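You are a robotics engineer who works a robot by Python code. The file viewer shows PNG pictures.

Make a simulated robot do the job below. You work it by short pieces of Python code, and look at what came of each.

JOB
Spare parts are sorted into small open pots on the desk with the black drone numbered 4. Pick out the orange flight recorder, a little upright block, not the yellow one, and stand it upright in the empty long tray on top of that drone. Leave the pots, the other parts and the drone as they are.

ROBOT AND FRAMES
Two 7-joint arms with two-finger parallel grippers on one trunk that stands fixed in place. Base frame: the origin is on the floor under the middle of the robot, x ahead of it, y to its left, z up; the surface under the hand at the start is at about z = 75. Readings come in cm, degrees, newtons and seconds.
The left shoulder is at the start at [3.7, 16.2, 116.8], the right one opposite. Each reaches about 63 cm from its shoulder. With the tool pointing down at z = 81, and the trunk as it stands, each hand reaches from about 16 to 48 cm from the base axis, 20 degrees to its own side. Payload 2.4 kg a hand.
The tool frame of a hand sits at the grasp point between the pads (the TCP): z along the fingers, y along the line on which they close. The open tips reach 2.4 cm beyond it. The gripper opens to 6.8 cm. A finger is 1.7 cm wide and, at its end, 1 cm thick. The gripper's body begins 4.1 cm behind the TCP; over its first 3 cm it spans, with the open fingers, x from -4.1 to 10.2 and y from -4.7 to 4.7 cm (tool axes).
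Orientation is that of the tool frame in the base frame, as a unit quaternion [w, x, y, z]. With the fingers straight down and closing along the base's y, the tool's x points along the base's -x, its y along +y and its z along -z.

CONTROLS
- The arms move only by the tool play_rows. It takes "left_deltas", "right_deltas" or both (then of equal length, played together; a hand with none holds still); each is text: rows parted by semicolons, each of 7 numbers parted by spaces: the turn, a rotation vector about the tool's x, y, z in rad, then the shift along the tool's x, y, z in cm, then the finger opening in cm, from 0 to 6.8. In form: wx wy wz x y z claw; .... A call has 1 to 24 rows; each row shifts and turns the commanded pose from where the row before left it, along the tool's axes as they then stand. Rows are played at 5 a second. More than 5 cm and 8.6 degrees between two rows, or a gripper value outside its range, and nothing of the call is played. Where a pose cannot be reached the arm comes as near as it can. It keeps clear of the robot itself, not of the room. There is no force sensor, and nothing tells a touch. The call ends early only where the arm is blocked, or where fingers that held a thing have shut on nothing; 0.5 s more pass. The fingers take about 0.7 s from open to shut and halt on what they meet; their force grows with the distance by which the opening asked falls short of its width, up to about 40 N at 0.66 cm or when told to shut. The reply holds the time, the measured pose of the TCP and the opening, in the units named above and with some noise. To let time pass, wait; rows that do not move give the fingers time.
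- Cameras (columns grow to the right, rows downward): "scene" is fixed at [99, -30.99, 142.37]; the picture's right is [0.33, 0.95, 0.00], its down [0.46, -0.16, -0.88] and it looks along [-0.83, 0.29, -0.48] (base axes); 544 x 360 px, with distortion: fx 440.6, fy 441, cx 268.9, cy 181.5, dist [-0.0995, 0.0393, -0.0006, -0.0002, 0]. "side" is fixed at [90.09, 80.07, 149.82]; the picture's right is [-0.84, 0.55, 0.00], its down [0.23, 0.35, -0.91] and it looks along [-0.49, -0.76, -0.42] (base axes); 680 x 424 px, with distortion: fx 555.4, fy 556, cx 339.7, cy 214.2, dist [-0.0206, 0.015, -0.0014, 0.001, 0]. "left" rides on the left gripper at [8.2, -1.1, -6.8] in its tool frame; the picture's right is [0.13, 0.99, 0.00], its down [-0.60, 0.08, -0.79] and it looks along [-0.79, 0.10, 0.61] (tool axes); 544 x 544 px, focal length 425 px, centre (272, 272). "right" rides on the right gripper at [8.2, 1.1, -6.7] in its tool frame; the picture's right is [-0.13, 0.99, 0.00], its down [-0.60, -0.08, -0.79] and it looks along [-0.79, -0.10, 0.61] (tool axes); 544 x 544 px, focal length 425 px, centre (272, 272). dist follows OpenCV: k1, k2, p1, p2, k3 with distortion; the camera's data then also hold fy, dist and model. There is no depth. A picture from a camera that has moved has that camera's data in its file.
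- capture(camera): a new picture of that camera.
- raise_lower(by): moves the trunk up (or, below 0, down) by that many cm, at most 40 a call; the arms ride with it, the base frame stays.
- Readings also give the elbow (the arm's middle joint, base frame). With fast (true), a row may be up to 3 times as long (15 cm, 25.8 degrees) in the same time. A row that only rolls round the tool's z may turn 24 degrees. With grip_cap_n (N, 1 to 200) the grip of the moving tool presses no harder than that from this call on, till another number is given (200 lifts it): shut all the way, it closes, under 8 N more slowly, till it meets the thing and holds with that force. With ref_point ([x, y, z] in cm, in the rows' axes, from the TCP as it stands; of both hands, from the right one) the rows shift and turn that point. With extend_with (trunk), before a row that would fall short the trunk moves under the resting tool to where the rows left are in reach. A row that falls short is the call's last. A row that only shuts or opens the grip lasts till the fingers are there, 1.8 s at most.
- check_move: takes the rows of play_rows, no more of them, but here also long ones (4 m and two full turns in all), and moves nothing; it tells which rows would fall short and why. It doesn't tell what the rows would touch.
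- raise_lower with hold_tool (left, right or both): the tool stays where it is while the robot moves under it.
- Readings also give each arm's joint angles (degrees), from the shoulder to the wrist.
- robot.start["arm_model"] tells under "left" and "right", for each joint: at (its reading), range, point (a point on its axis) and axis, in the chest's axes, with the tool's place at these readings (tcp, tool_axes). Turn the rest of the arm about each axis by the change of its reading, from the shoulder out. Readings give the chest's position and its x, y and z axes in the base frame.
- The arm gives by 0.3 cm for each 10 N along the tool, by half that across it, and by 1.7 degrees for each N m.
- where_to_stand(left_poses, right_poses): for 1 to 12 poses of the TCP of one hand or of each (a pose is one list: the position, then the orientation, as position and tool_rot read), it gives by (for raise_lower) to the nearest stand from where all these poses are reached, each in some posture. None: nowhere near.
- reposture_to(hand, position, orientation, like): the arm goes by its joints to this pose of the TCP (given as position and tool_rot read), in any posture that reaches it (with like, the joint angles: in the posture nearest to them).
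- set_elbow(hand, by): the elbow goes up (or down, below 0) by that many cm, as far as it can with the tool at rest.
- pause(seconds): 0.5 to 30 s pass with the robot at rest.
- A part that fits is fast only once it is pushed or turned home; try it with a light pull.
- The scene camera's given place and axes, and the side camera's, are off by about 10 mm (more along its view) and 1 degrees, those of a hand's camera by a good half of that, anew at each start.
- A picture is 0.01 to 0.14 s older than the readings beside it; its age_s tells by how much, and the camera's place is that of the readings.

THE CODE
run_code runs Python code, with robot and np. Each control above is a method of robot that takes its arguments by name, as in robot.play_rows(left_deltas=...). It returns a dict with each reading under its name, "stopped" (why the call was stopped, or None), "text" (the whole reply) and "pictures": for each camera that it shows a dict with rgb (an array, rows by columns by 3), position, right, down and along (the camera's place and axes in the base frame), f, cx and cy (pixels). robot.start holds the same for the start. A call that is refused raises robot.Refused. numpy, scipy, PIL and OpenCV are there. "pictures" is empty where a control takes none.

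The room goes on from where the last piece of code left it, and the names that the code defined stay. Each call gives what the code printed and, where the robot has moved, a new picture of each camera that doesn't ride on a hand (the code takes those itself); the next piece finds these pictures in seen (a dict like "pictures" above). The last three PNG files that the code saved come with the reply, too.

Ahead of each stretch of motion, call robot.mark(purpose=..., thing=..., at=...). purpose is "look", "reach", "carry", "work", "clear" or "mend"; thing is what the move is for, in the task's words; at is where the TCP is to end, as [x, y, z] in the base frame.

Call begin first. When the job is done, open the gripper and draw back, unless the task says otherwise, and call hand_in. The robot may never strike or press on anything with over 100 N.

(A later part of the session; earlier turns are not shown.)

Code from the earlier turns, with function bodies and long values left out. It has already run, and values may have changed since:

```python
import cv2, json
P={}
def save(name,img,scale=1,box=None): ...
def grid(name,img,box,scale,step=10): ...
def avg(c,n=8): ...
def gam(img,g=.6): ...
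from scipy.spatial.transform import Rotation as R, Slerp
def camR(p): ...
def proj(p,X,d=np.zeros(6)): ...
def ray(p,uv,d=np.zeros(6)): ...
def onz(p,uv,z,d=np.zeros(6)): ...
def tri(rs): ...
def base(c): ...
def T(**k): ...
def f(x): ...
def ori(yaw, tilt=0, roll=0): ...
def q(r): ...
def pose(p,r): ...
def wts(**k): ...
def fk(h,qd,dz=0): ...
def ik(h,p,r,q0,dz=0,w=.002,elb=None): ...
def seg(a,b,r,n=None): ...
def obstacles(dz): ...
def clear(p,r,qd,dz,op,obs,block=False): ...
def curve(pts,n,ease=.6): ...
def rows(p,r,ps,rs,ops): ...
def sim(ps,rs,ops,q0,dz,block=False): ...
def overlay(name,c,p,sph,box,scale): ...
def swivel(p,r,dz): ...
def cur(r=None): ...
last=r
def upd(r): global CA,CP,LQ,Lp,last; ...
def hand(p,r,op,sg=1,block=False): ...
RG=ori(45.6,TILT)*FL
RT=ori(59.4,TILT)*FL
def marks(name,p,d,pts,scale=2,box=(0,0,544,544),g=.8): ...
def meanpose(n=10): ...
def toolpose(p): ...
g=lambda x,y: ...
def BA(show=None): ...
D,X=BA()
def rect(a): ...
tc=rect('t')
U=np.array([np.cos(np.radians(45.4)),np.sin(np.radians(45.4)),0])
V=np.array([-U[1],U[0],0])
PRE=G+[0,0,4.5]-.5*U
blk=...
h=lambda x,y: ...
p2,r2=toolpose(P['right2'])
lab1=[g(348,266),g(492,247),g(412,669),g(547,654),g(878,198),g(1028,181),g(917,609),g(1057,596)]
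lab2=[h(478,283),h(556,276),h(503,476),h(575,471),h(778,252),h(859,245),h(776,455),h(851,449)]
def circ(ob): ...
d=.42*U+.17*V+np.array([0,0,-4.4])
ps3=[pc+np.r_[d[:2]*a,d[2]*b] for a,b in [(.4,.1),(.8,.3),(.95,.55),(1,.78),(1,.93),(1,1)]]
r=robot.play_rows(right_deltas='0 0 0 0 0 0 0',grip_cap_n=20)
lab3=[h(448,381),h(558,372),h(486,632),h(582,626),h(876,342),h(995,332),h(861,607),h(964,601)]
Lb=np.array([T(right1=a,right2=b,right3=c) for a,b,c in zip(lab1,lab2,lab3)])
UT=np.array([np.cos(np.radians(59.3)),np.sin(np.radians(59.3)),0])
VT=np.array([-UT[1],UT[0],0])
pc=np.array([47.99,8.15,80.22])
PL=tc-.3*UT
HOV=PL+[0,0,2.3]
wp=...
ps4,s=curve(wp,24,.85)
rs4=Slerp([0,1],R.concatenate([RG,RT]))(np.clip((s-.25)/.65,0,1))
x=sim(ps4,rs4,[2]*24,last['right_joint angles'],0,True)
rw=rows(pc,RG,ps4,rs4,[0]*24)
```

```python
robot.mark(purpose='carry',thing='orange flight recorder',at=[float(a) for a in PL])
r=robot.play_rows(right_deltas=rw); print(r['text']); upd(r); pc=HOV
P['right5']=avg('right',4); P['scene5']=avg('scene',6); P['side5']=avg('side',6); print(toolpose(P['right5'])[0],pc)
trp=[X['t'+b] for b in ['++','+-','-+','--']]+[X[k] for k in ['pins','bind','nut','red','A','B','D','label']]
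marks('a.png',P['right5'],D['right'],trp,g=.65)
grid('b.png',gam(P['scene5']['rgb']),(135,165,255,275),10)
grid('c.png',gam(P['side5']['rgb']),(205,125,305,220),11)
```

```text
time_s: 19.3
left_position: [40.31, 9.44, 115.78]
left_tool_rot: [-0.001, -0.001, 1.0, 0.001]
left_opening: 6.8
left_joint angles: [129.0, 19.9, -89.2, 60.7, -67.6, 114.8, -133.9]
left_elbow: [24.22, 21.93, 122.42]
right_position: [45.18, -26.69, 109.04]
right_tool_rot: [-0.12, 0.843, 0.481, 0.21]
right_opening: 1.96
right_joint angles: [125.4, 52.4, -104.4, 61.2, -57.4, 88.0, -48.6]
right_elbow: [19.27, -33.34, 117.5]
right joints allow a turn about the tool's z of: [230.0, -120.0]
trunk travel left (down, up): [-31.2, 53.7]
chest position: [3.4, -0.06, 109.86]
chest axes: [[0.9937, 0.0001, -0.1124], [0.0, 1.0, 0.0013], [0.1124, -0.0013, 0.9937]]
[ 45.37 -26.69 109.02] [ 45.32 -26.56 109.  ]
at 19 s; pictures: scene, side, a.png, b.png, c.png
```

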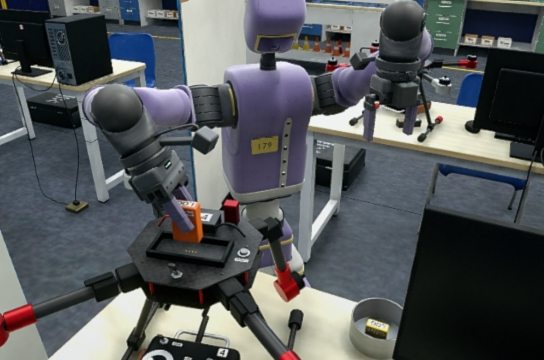

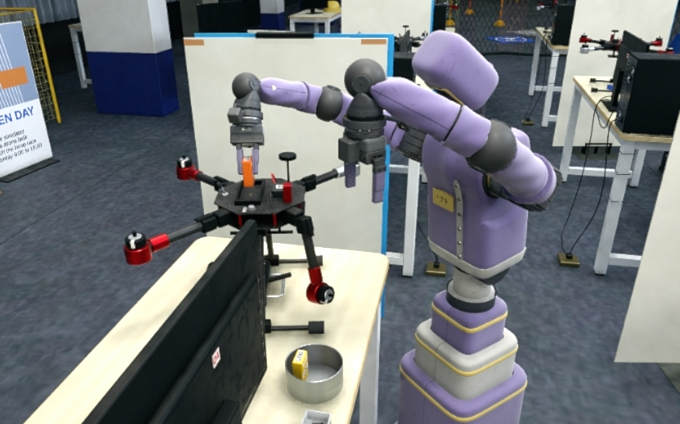

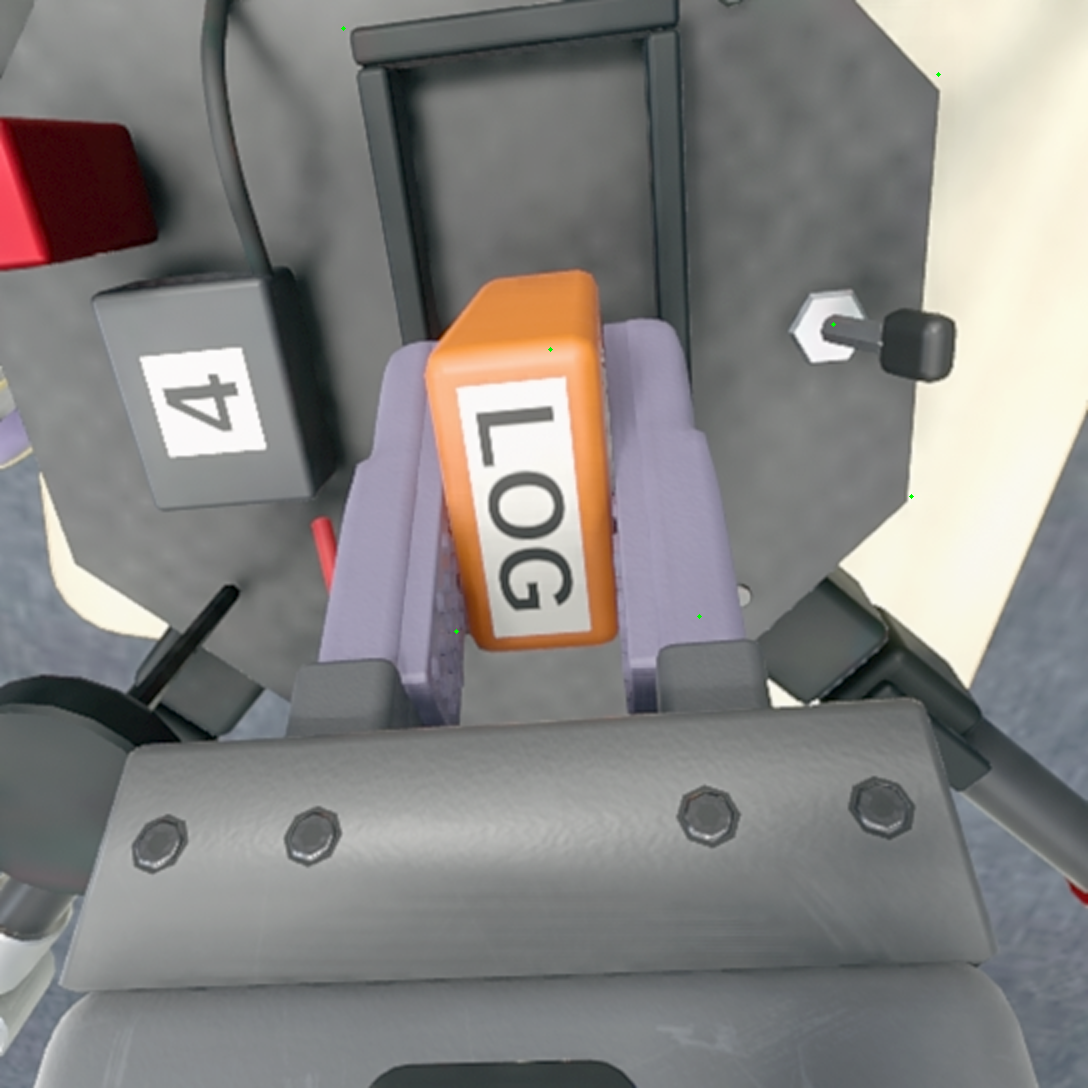

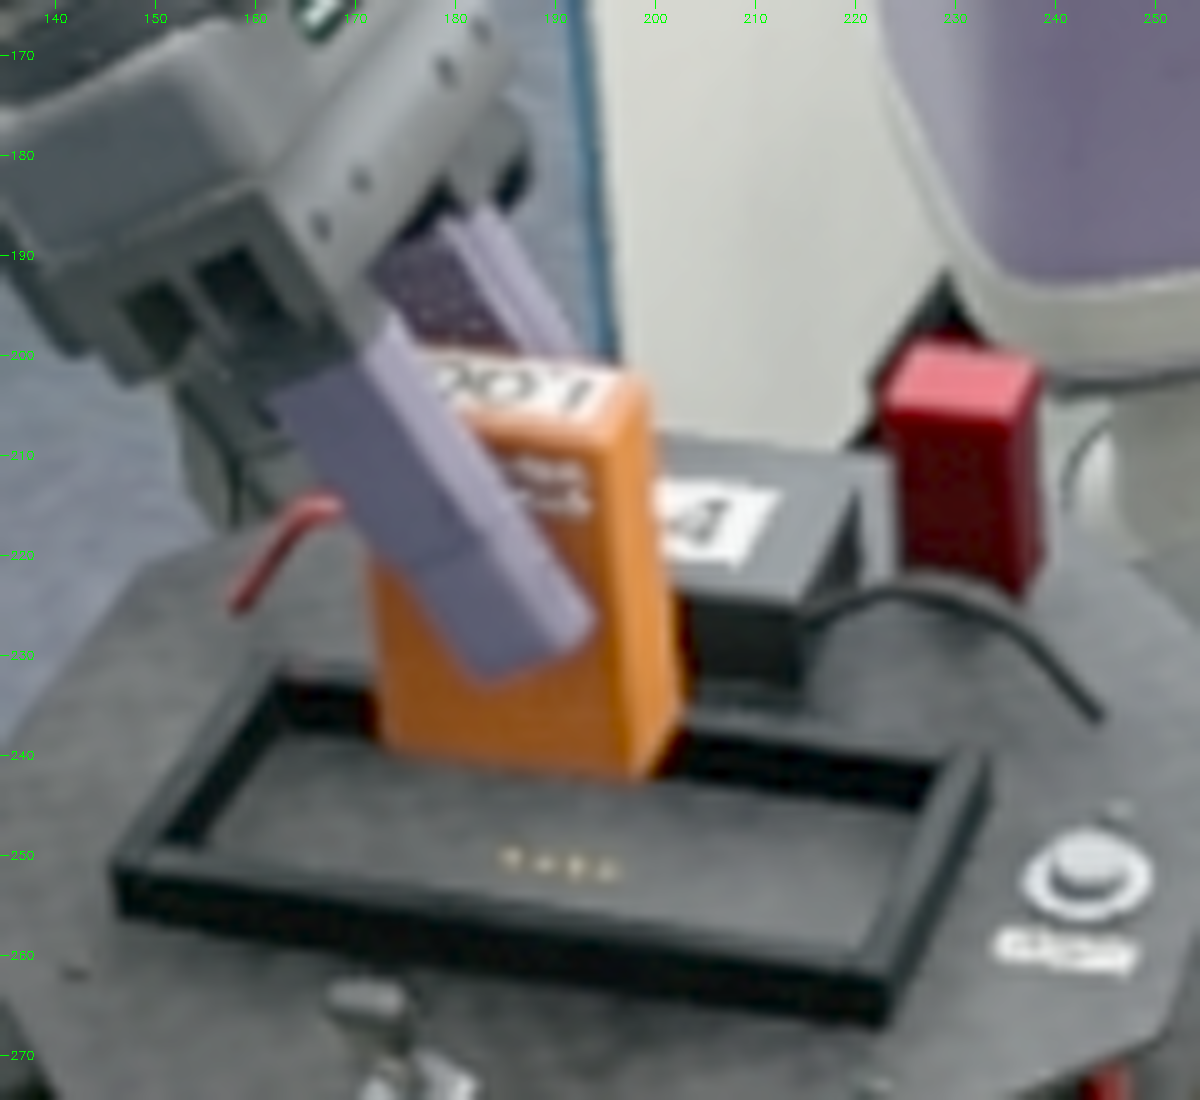

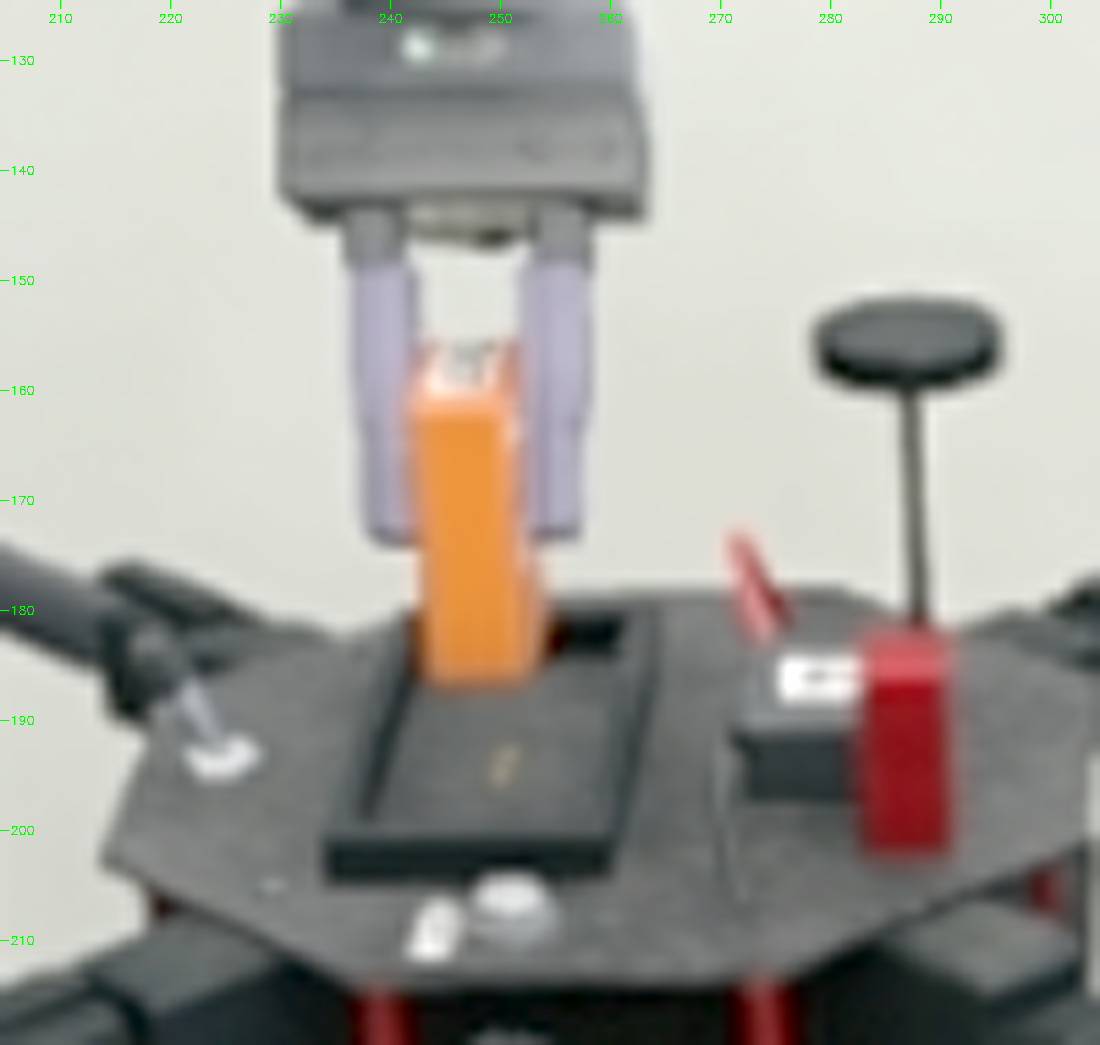

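```python
b1=T(scene=(198.5,242.9),side=(242.9,186.9)); b2=T(scene=(203.1,236),side=(253.1,186.8)); t1=T(scene=(195.2,208.5),side=(241.6,161.6))
print(b1,b2,t1)
o,v=ray(P['scene'],(172.5,239.6),D['scene']); b3=o+v*((b1-o)@VT)/(v@VT); print(b3,np.linalg.norm(b3-b1))
bc=(b2+b3)/2; print('offset in tray',(bc-tc)@UT,(bc-tc)@VT)
# tray floor: foot of the inner far wall, foot of the outer near wall
for uv,lat in [((163,237.5),2.25),((227,245.3),2.25),((146.3,255.7),-2.75),((223,267),-2.75),((145.5,250.8),-2.75),((223.6,262.3),-2.75)]:
    o,v=ray(P['scene'],uv,D['scene']); print(o+v*((tc+lat*VT-o)@VT)/(v@VT))
print([X[k][2].round(2) for k in ['pins','label','A','B','C','D']])
```

```text
[ 47.44 -25.3  104.45] [ 45.56 -24.29 104.27] [ 47.26 -25.27 110.22]
[ 45.38 -28.77 104.45] 4.036914631657917
offset in tray -0.1947605384500488 -0.10932878674321501
[ 40.73 -29.89 101.84]
[ 46.1  -20.85 102.02]
[ 44.79 -32.85 102.03]
[ 50.85 -22.65 102.03]
[ 44.8  -32.84 102.94]
[ 50.92 -22.53 102.91]
[np.float64(101.86), np.float64(101.88), np.float64(101.73), np.float64(101.65), np.float64(101.72), np.float64(101.72)]
at 19 s; pictures: none, as the robot has not moved
```

```python
d=.15*UT+.08*VT+np.array([0,0,-2.42])
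ps5=[pc+np.r_[d[:2]*a,d[2]*b] for a,b in [(.4,.18),(.8,.45),(1,.68),(1,.84),(1,.94),(1,1)]]
robot.mark(purpose='carry',thing='orange flight recorder',at=[float(a) for a in ps5[-1]])
r=robot.play_rows(right_deltas=rows(pc,RT,ps5,[RT]*6,[0]*6)); print(r['text']); upd(r); pc=ps5[-1]
P['right6']=avg('right',4); P['scene6']=avg('scene',6); P['side6']=avg('side',6); print(toolpose(P['right6'])[0],pc)
marks('a.png',P['right6'],D['right'],trp,g=.65)
grid('b.png',gam(P['scene6']['rgb']),(135,165,255,275),10)
grid('c.png',gam(P['side6']['rgb']),(205,125,305,220),11)
```

```text
time_s: 20.9
left_position: [40.3, 9.43, 115.78]
left_tool_rot: [-0.001, -0.001, 1.0, 0.001]
left_opening: 6.8
left_joint angles: [129.1, 19.8, -89.2, 60.5, -67.5, 114.9, -134.0]
left_elbow: [24.22, 21.93, 122.42]
right_position: [45.23, -26.35, 106.54]
right_tool_rot: [-0.119, 0.843, 0.481, 0.21]
right_opening: 1.96
right_joint angles: [125.2, 54.7, -108.8, 66.7, -56.2, 82.4, -48.4]
right_elbow: [18.73, -34.34, 116.72]
right joints allow a turn about the tool's z of: [230.0, -120.0]
trunk travel left (down, up): [-31.2, 53.7]
chest position: [3.4, -0.06, 109.81]
chest axes: [[0.9936, 0.0002, -0.1127], [0.0, 1.0, 0.0013], [0.1127, -0.0013, 0.9936]]
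[ 45.18 -26.29 106.61] [ 45.33 -26.39 106.58]
at 21 s; pictures: scene, side, a.png, b.png, c.png
```

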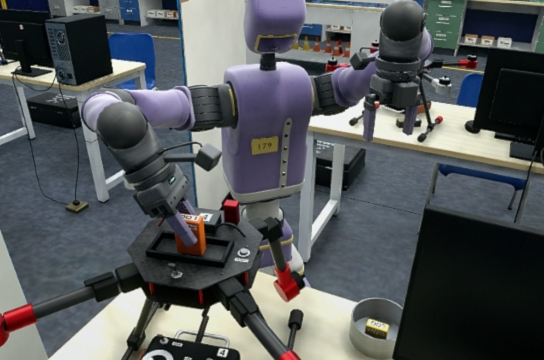

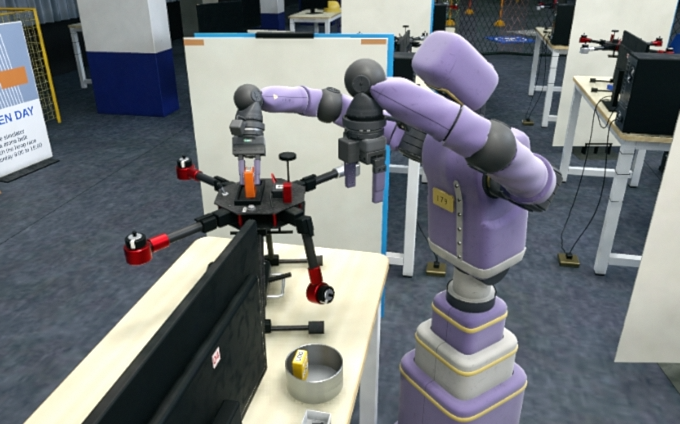

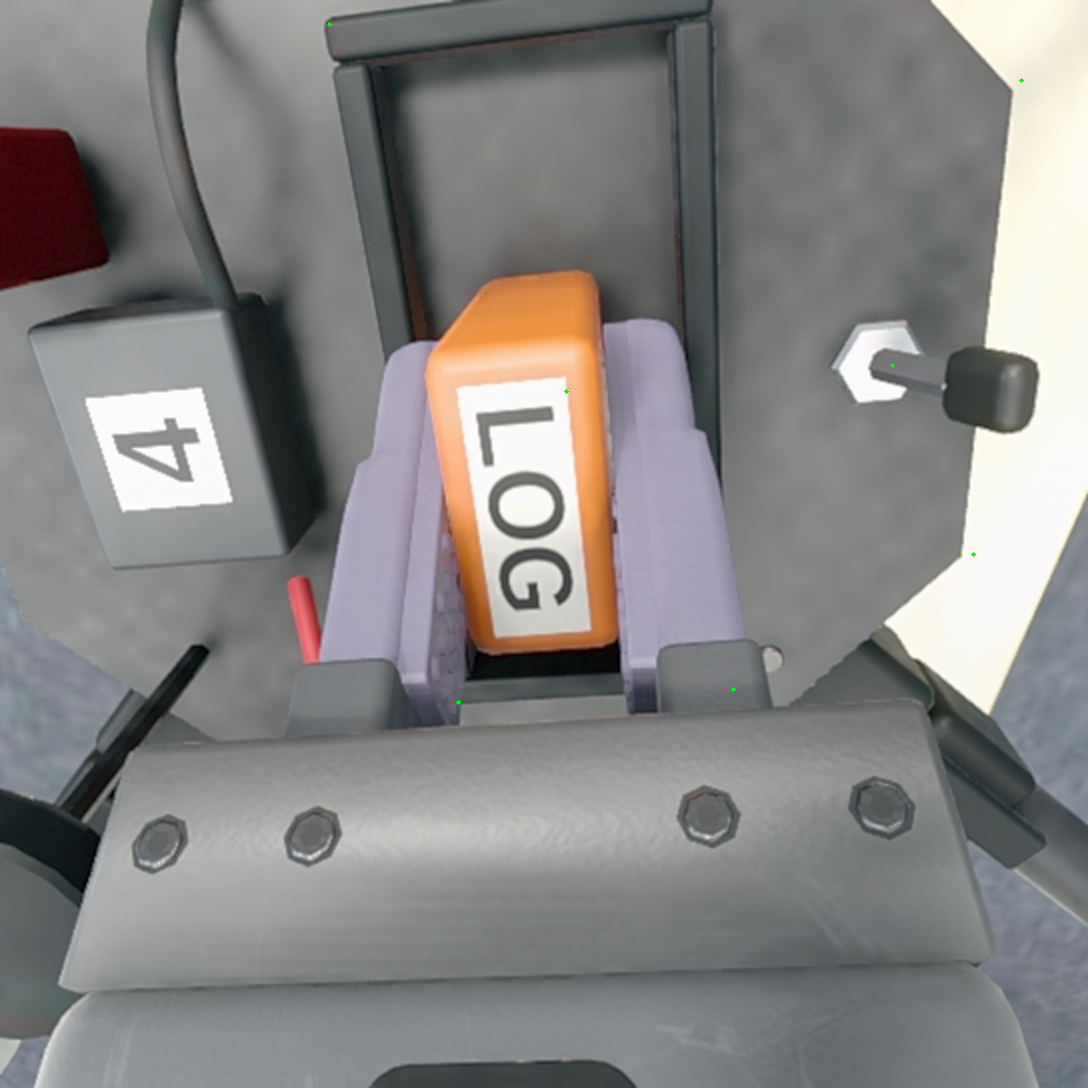

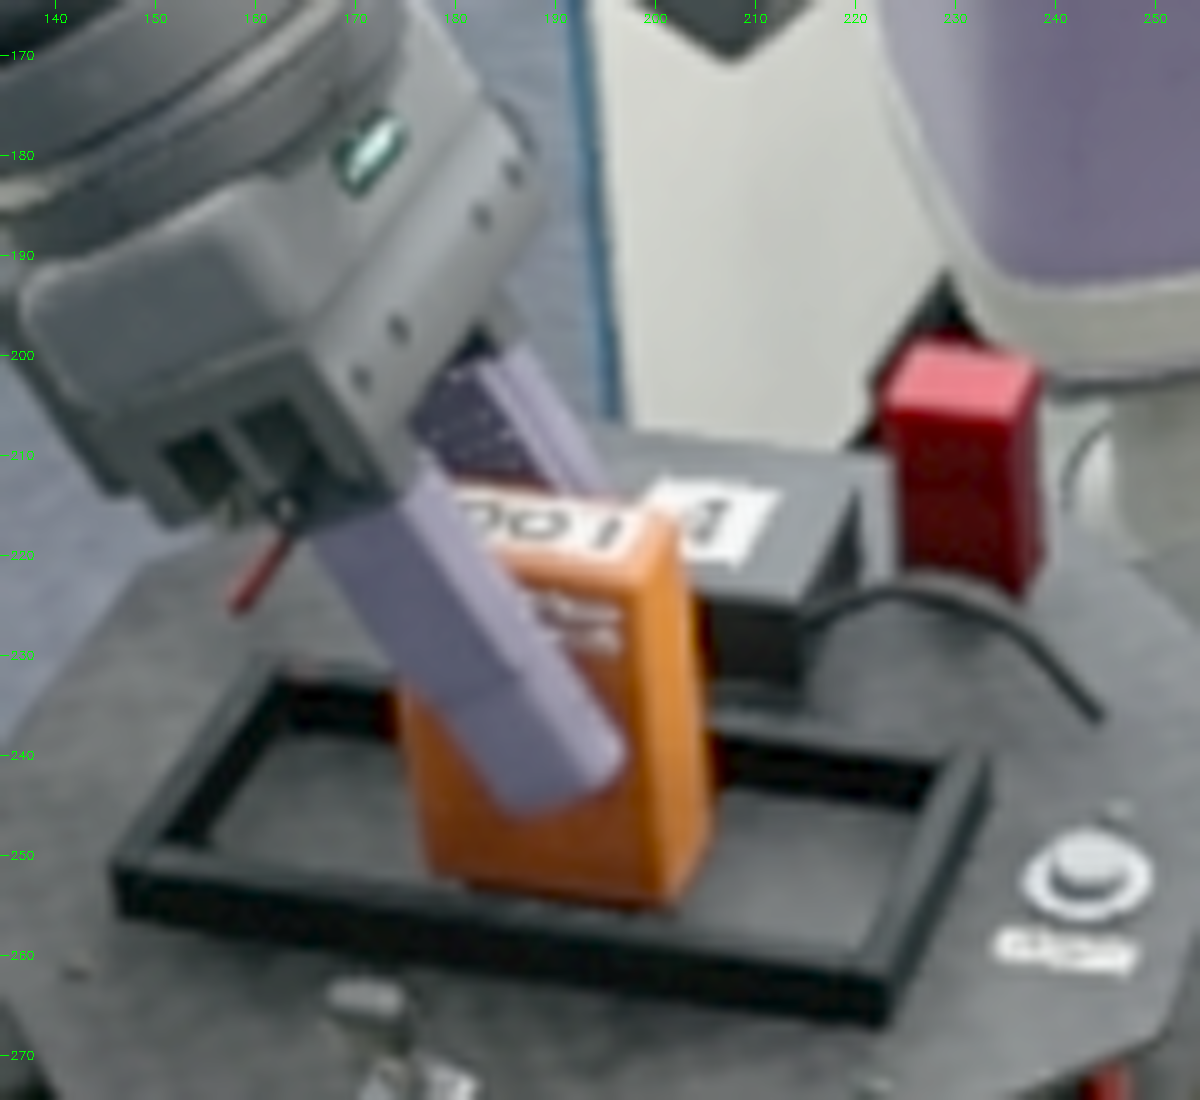

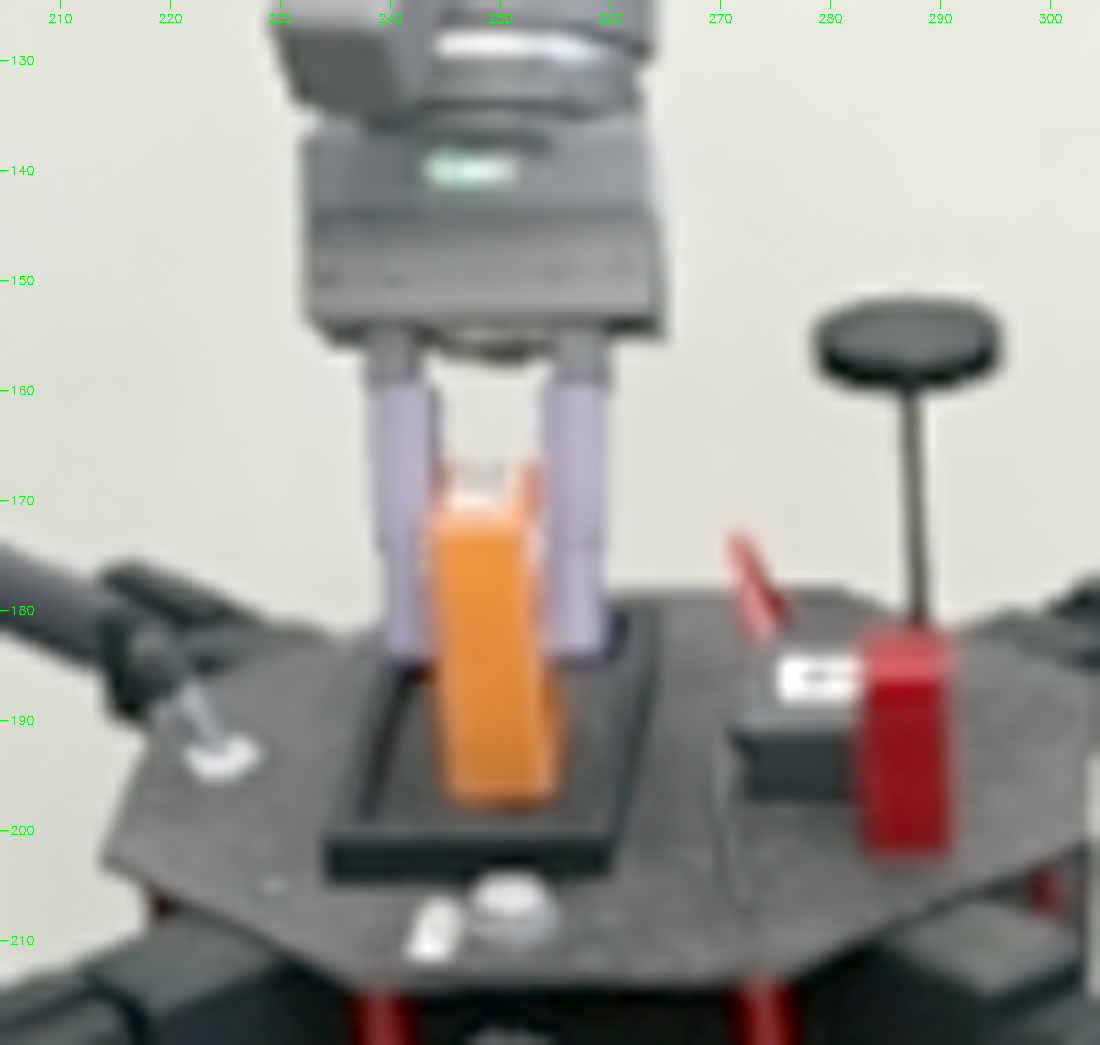

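```python
print(T(scene=(201.7,255.5),side=(245.1,197.7)),T(scene=(206,248.3),side=(255,197.7)))
def shift(a,b,box):
    f=lambda p:cv2.cvtColor(np.ascontiguousarray(p['rgb'][box[1]:box[3],box[0]:box[2]]),cv2.COLOR_RGB2GRAY).astype(np.float32)
    w=np.eye(2,3,dtype=np.float32); cc,w=cv2.findTransformECC(f(a),f(b),w,cv2.MOTION_TRANSLATION,(3,100,1e-6)); return w[:,2],round(cc,3)
print('label in hand',shift(P['right4'],P['right5'],(232,195,290,310)),shift(P['right5'],P['right6'],(232,195,290,310)))
print('drone',shift(P['scene'],P['scene6'],(230,240,255,270)),shift(P['side'],P['side6'],(120,228,170,268)))
# hand camera only: foot's front edge in the pot (floor there) and now, against the plate's plane
for k,uv in [('right4',h(540,274)),('right6',h(540,273))]:
    p,r_=toolpose(P[k]); u=U if k=='right4' else UT
    o,v=ray(P[k],uv,D['right']); print(k,o+v*((p+2.3*u-o)@u)/(v@u))
for k,A_,B_ in [('right5',h(940,90),h(908,502)),('right6',h(1013,90),h(962,557))]:
    for z in (101.5,101.75,102): print(k,z,np.linalg.norm(onz(P[k],A_,z,D['right'])-onz(P[k],B_,z,D['right'])).round(2))
print(np.linalg.norm(X['A']-X['B']),np.linalg.norm(X['C']-X['B']))
```

```text
[ 47.28 -25.   101.95] [ 45.43 -24.   101.79]
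label in hand (array([-0.16, -0.14], dtype=float32), 0.993) (array([ 0.01, -0.01], dtype=float32), 0.998)
drone (array([-0.01,  0.01], dtype=float32), 0.998) (array([ 0., -0.], dtype=float32), 1.0)
right4 [49.66  9.74 76.53]
right6 [ 46.42 -24.35 102.69]
right5 101.5 8.12
right5 101.75 8.01
right5 102 7.89
right6 101.5 8.16
right6 101.75 8.02
right6 102 7.89
8.17049967634756 8.013009425737764
at 21 s; pictures: none, as the robot has not moved
```

```python
END=pc+[0,0,9]-2.5*UT
pn=pc-[0,0,.1]
robot.mark(purpose='clear',thing='orange flight recorder',at=[float(a) for a in END])
r=robot.play_rows(right_deltas=rows(pc,RT,[pn,pn],[RT]*2,[0,4.2])); print(r['text']); upd(r); pc=pn
P['right7']=avg('right',3)
save('a.png',gam(P['right7']['rgb'],.65),2)
print(shift(P['right6'],P['right7'],(232,195,290,310)))
ps6,s=curve([pc,pc+[0,0,4]-.6*UT,END],7,.8); op6=[4.2,4.2,4.2,4.8,5.6,6.4,6.8]
rw=rows(pc,RT,ps6,[RT]*7,op6); sim(ps6,[RT]*7,op6,last['right_joint angles'],0)
print(robot.check_move(right_deltas=rw)['text'])
```

```text
time_s: 21.5
left_position: [40.32, 9.43, 115.77]
left_tool_rot: [-0.001, -0.001, 1.0, 0.001]
left_opening: 6.8
left_joint angles: [129.1, 19.8, -89.2, 60.5, -67.6, 114.9, -134.0]
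left_elbow: [24.23, 21.65, 122.55]
right_position: [45.18, -26.38, 106.68]
right_tool_rot: [-0.12, 0.843, 0.481, 0.21]
right_opening: 4.15
right_joint angles: [125.0, 54.6, -108.8, 66.5, -56.1, 82.4, -48.5]
right_elbow: [18.77, -34.11, 116.57]
right joints allow a turn about the tool's z of: [230.0, -120.0]
trunk travel left (down, up): [-31.2, 53.7]
chest position: [3.24, -0.17, 109.87]
chest axes: [[0.9936, 0.0001, -0.1127], [0.0, 1.0, 0.0013], [0.1127, -0.0013, 0.9936]]
(array([-2.35,  3.22], dtype=float32), 0.986)
[ 45.3 -26.4 107.2] [ 124.   52. -109.   62.  -55.   84.  -50.] 0.0 [ 20. -34. 117.] [(3.0, 'hand-plate'), (3.1, 'hand-gps'), (4.4, 'hand-red')]
[ 45.2 -26.6 108.5] [ 126.   51. -108.   59.  -55.   86.  -51.] 0.0 [ 20. -33. 117.] [(3.7, 'hand-gps'), (4.3, 'hand-plate'), (4.8, 'hand-red')]
[ 45.  -26.9 110.2] [ 127.   50. -108.   56.  -55.   89.  -51.] 0.0 [ 20. -33. 118.] [(4.0, 'hand-gps'), (5.6, 'hand-red'), (6.0, 'hand-plate')]
[ 44.8 -27.3 112.1] [ 129.   48. -107.   51.  -54.   93.  -52.] 0.0 [ 20. -32. 119.] [(4.0, 'hand-gps'), (6.6, 'hand-red'), (7.8, 'arm-warm')]
[ 44.5 -27.8 113.7] [ 131.   46. -107.   46.  -54.   97.  -54.] 0.0 [ 20. -32. 120.] [(4.0, 'hand-gps'), (7.8, 'hand-red'), (8.3, 'arm-warm')]
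[ 44.2 -28.3 114.9] [ 132.   44. -107.   42.  -54.  100.  -56.] 0.0 [ 21. -31. 120.] [(4.2, 'hand-gps'), (8.7, 'arm-warm'), (8.8, 'hand-red')]
[ 44.1 -28.5 115.6] [ 132.   43. -107.   39.  -54.  101.  -57.] 0.0 [ 21. -31. 120.] [(4.3, 'hand-gps'), (9.0, 'arm-warm'), (9.4, 'hand-red')]
every row is in reach
at 22 s; pictures: scene, side, a.png
```

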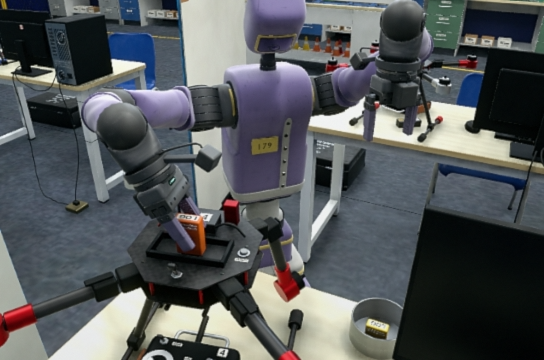

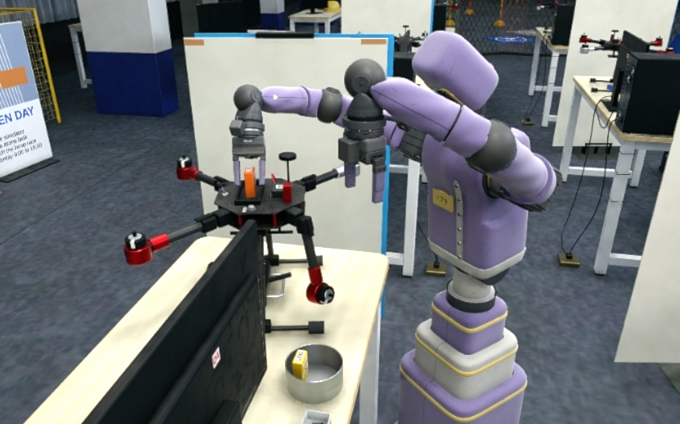

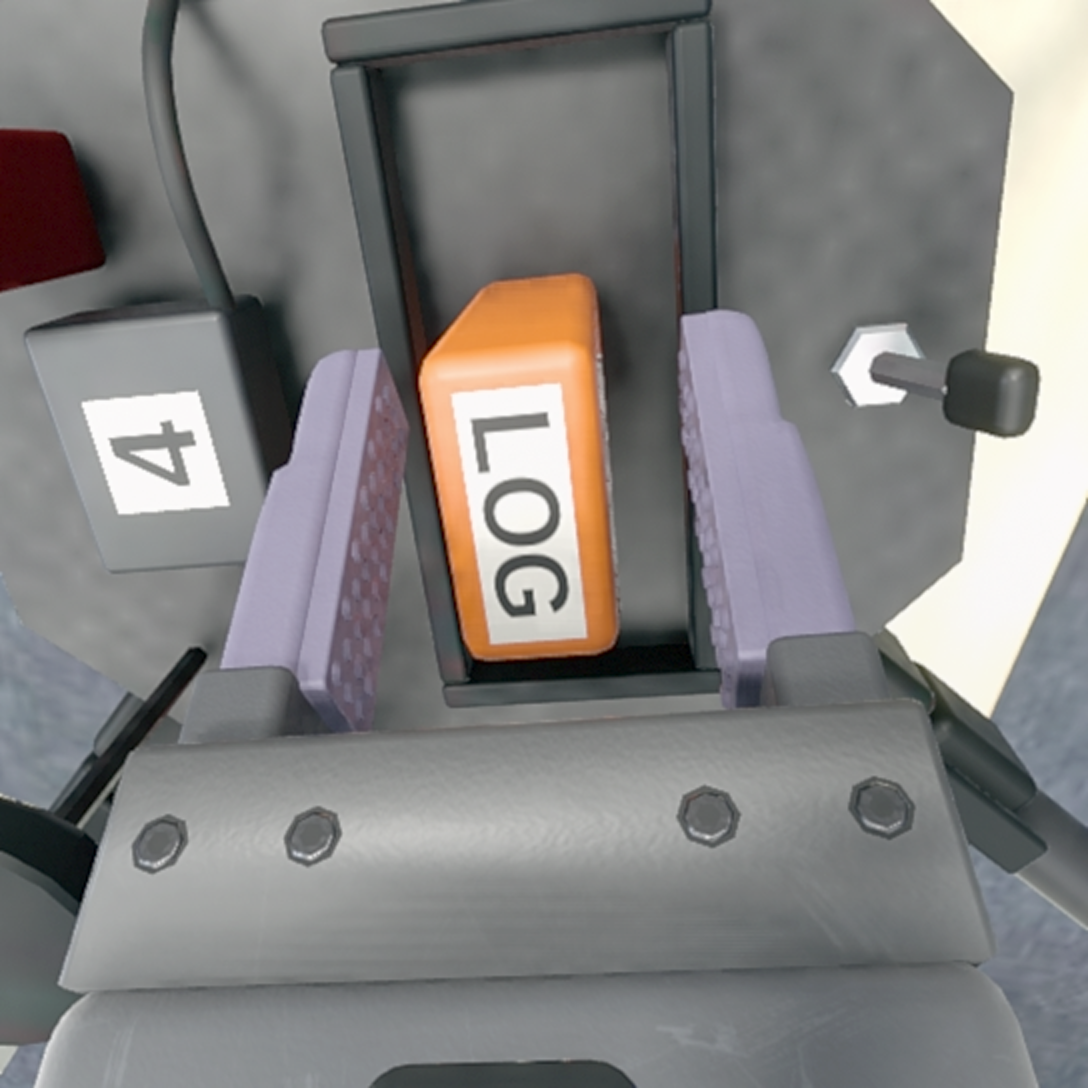

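```python
END=pc+[-3.2,-2,11.5]
ps6,s=curve([pc,pc+[0,0,2]-.3*UT,pc+[0,0,4.5]-.7*UT,END],8,.8); op6=[4.2,4.2,4.2,4.8,5.6,6.4,6.8,6.8]
rw=rows(pc,RT,ps6,[RT]*8,op6); sim(ps6,[RT]*8,op6,last['right_joint angles'],0)
c=robot.check_move(right_deltas=rw)['text']; print(c)
if 'every row' in c:
    robot.mark(purpose='clear',thing='orange flight recorder',at=[float(a) for a in END])
    r=robot.play_rows(right_deltas=rw); print(r['text']); upd(r)
    P['right8']=avg('right',3); P['scene8']=avg('scene',6); P['side8']=avg('side',6)
    save('a.png',gam(P['right8']['rgb'],.65),2)
    save('b.png',gam(np.hstack([P['scene']['rgb'][150:360,110:420],P['scene8']['rgb'][150:360,110:420]])),2.6)
    save('c.png',gam(np.hstack([P['side']['rgb'][140:424,110:380],P['side8']['rgb'][140:424,110:380]]),.8),3)
    print('drone',shift(P['scene'],P['scene8'],(230,240,255,270)),'switch',shift(P['scene'],P['scene8'],(163,260,186,282)),'folded arm',shift(P['side'],P['side8'],(302,270,338,310)),'yellow',shift(P['side'],P['side8'],(284,344,309,380)),'pot',shift(P['side'],P['side8'],(280,384,348,408)))
```

```text
[ 45.3 -26.5 107.2] [ 124.   52. -109.   62.  -55.   84.  -50.] 0.0 [ 20. -34. 117.] [(3.0, 'hand-plate'), (3.1, 'hand-gps'), (4.5, 'hand-red')]
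[ 45.2 -26.7 108.6] [ 126.   51. -108.   59.  -55.   86.  -51.] 0.0 [ 20. -33. 117.] [(3.6, 'hand-gps'), (4.4, 'hand-plate'), (4.9, 'hand-red')]
[ 45.  -26.9 110.5] [ 128.   49. -108.   55.  -55.   90.  -51.] 0.0 [ 20. -33. 118.] [(4.0, 'hand-gps'), (5.7, 'hand-red'), (6.2, 'hand-plate')]
[ 44.7 -27.2 112.5] [ 130.   47. -107.   51.  -54.   94.  -52.] 0.0 [ 20. -32. 119.] [(4.0, 'hand-gps'), (6.8, 'hand-red'), (7.9, 'arm-warm')]
[ 44.1 -27.6 114.4] [ 132.   46. -107.   47.  -54.   97.  -53.] 0.0 [ 20. -32. 120.] [(4.0, 'hand-gps'), (8.1, 'hand-red'), (8.4, 'arm-warm')]
[ 43.3 -28.  116.1] [ 134.   45. -107.   45.  -54.  101.  -53.] 0.0 [ 20. -31. 121.] [(4.4, 'hand-gps'), (8.8, 'arm-warm'), (9.5, 'hand-red')]
[ 42.5 -28.2 117.4] [ 136.   45. -107.   43.  -54.  103.  -53.] 0.0 [ 20. -31. 121.] [(4.9, 'hand-gps'), (9.2, 'arm-warm'), (10.6, 'hand-red')]
[ 42.1 -28.4 118. ] [ 137.   45. -107.   43.  -54.  104.  -53.] 0.0 [ 19. -31. 121.] [(5.3, 'hand-gps'), (9.3, 'arm-warm'), (11.2, 'hand-red')]
every row is in reach
time_s: 23.5
left_position: [40.29, 9.43, 115.78]
left_tool_rot: [-0.001, -0.001, 1.0, 0.001]
left_opening: 6.8
left_joint angles: [129.1, 19.7, -89.2, 60.4, -67.6, 114.9, -134.1]
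left_elbow: [24.46, 21.96, 122.38]
right_position: [41.93, -28.34, 118.15]
right_tool_rot: [-0.118, 0.842, 0.482, 0.209]
right_opening: 6.78
right_joint angles: [137.9, 47.4, -104.4, 47.9, -56.0, 104.5, -50.3]
right_elbow: [18.56, -32.16, 121.29]
right joints allow a turn about the tool's z of: [230.0, -120.0]
trunk travel left (down, up): [-31.2, 53.7]
chest position: [3.2, -0.17, 109.88]
chest axes: [[0.9937, 0.0002, -0.1124], [0.0, 1.0, 0.0013], [0.1124, -0.0013, 0.9937]]
drone (array([-0.02,  0.01], dtype=float32), 0.998) switch (array([0.06, 0.14], dtype=float32), 0.971) folded arm (array([ 0.03, -0.11], dtype=float32), 0.998) yellow (array([-0.05, -0.05], dtype=float32), 0.964) pot (array([-0.1 , -0.01], dtype=float32), 0.997)
at 23 s; pictures: scene, side, a.png, b.png, c.png
```

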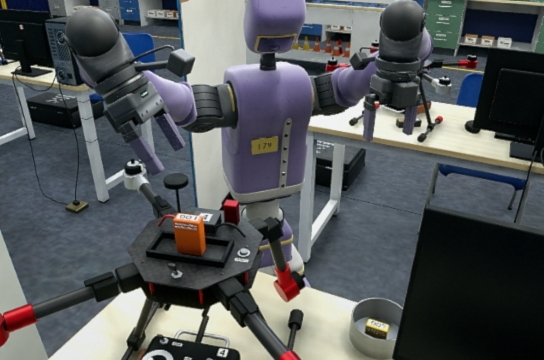

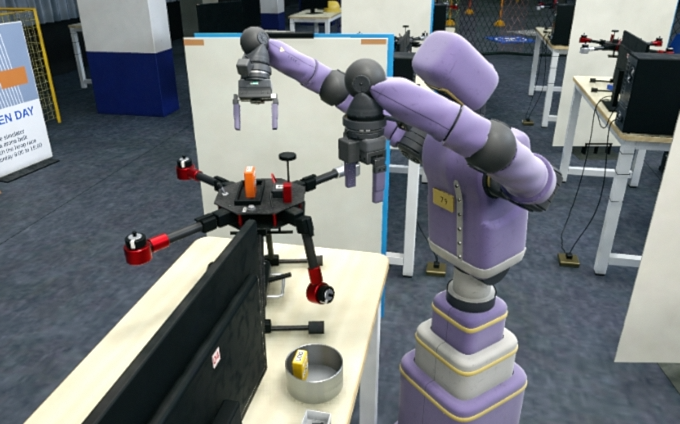

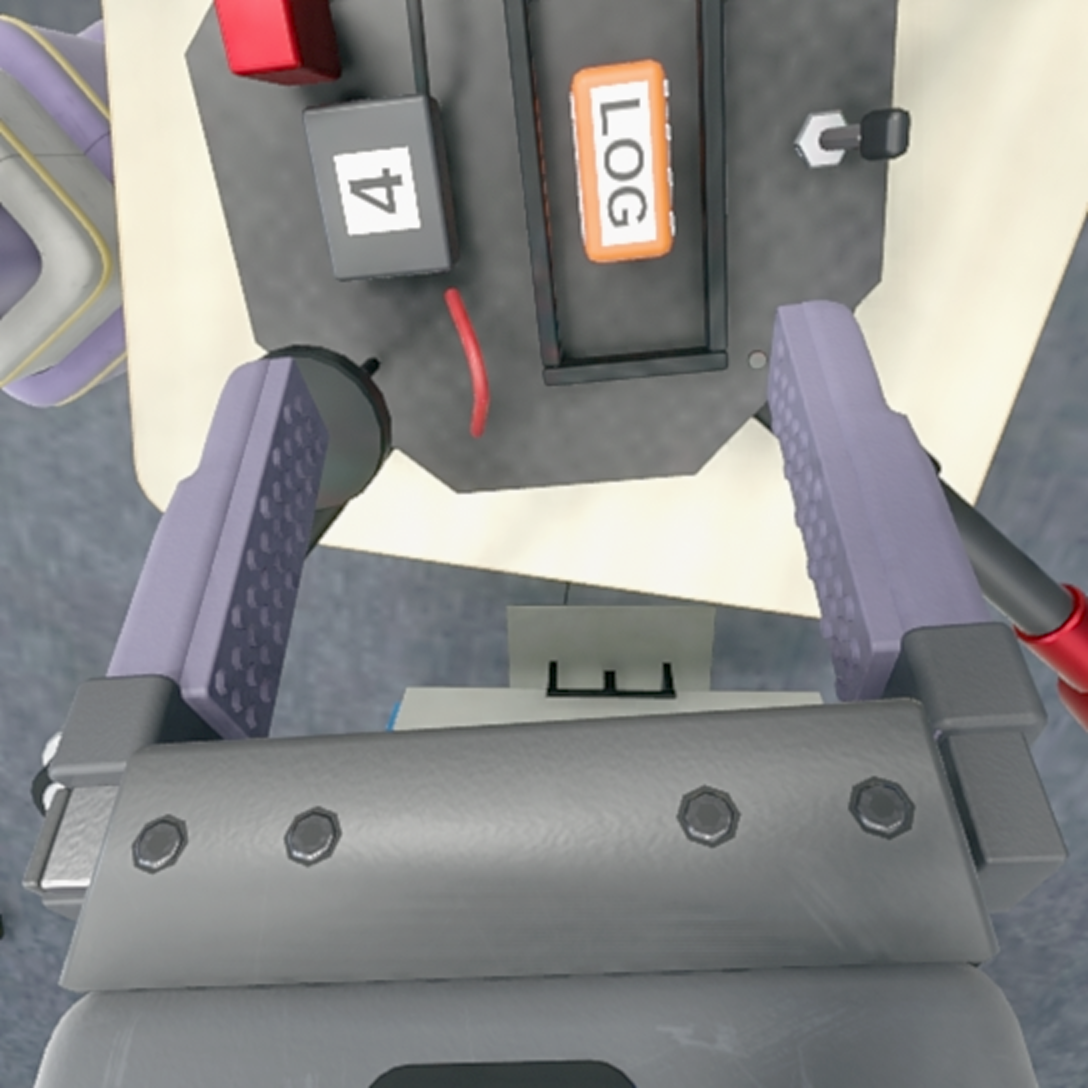

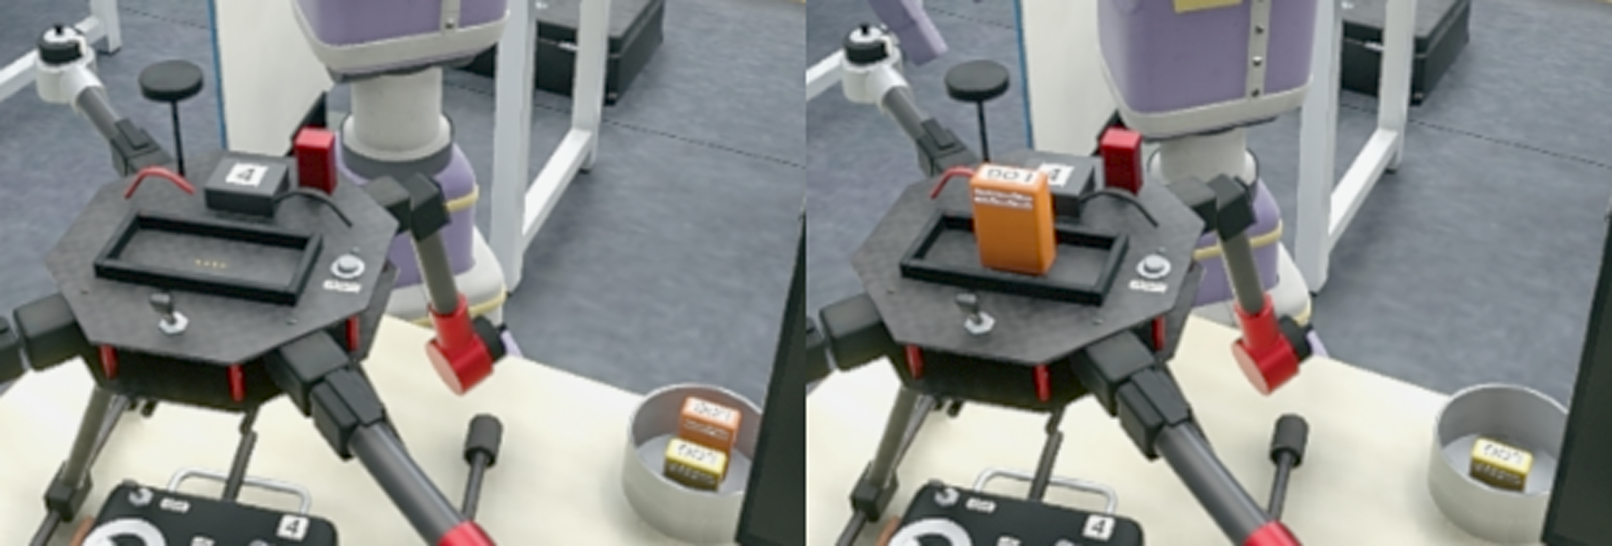

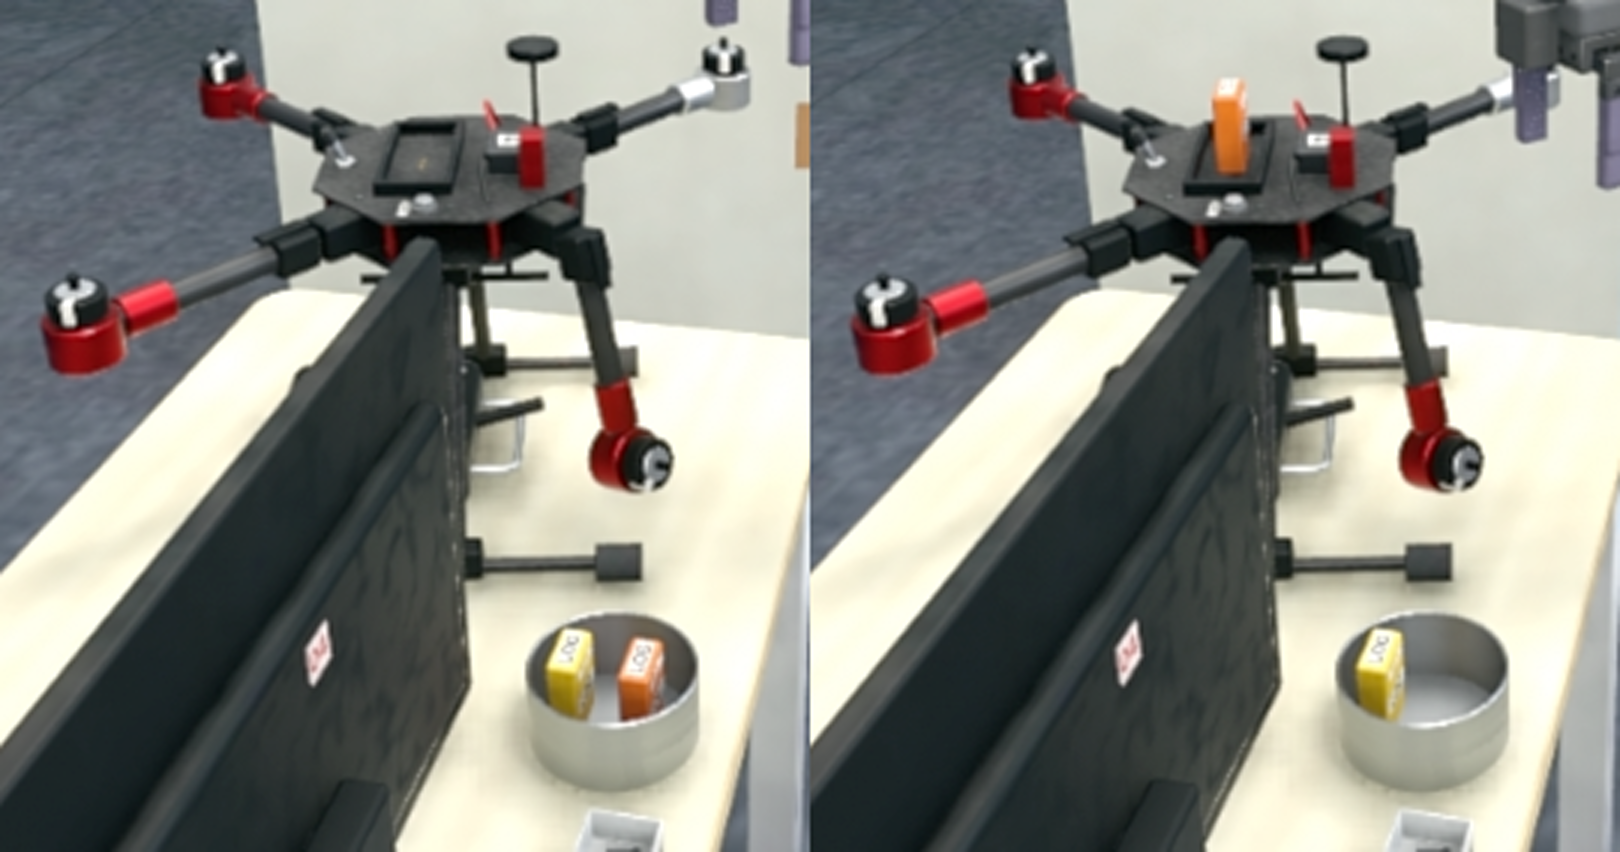

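Request:
hand_in()

```text
Handed in.
```

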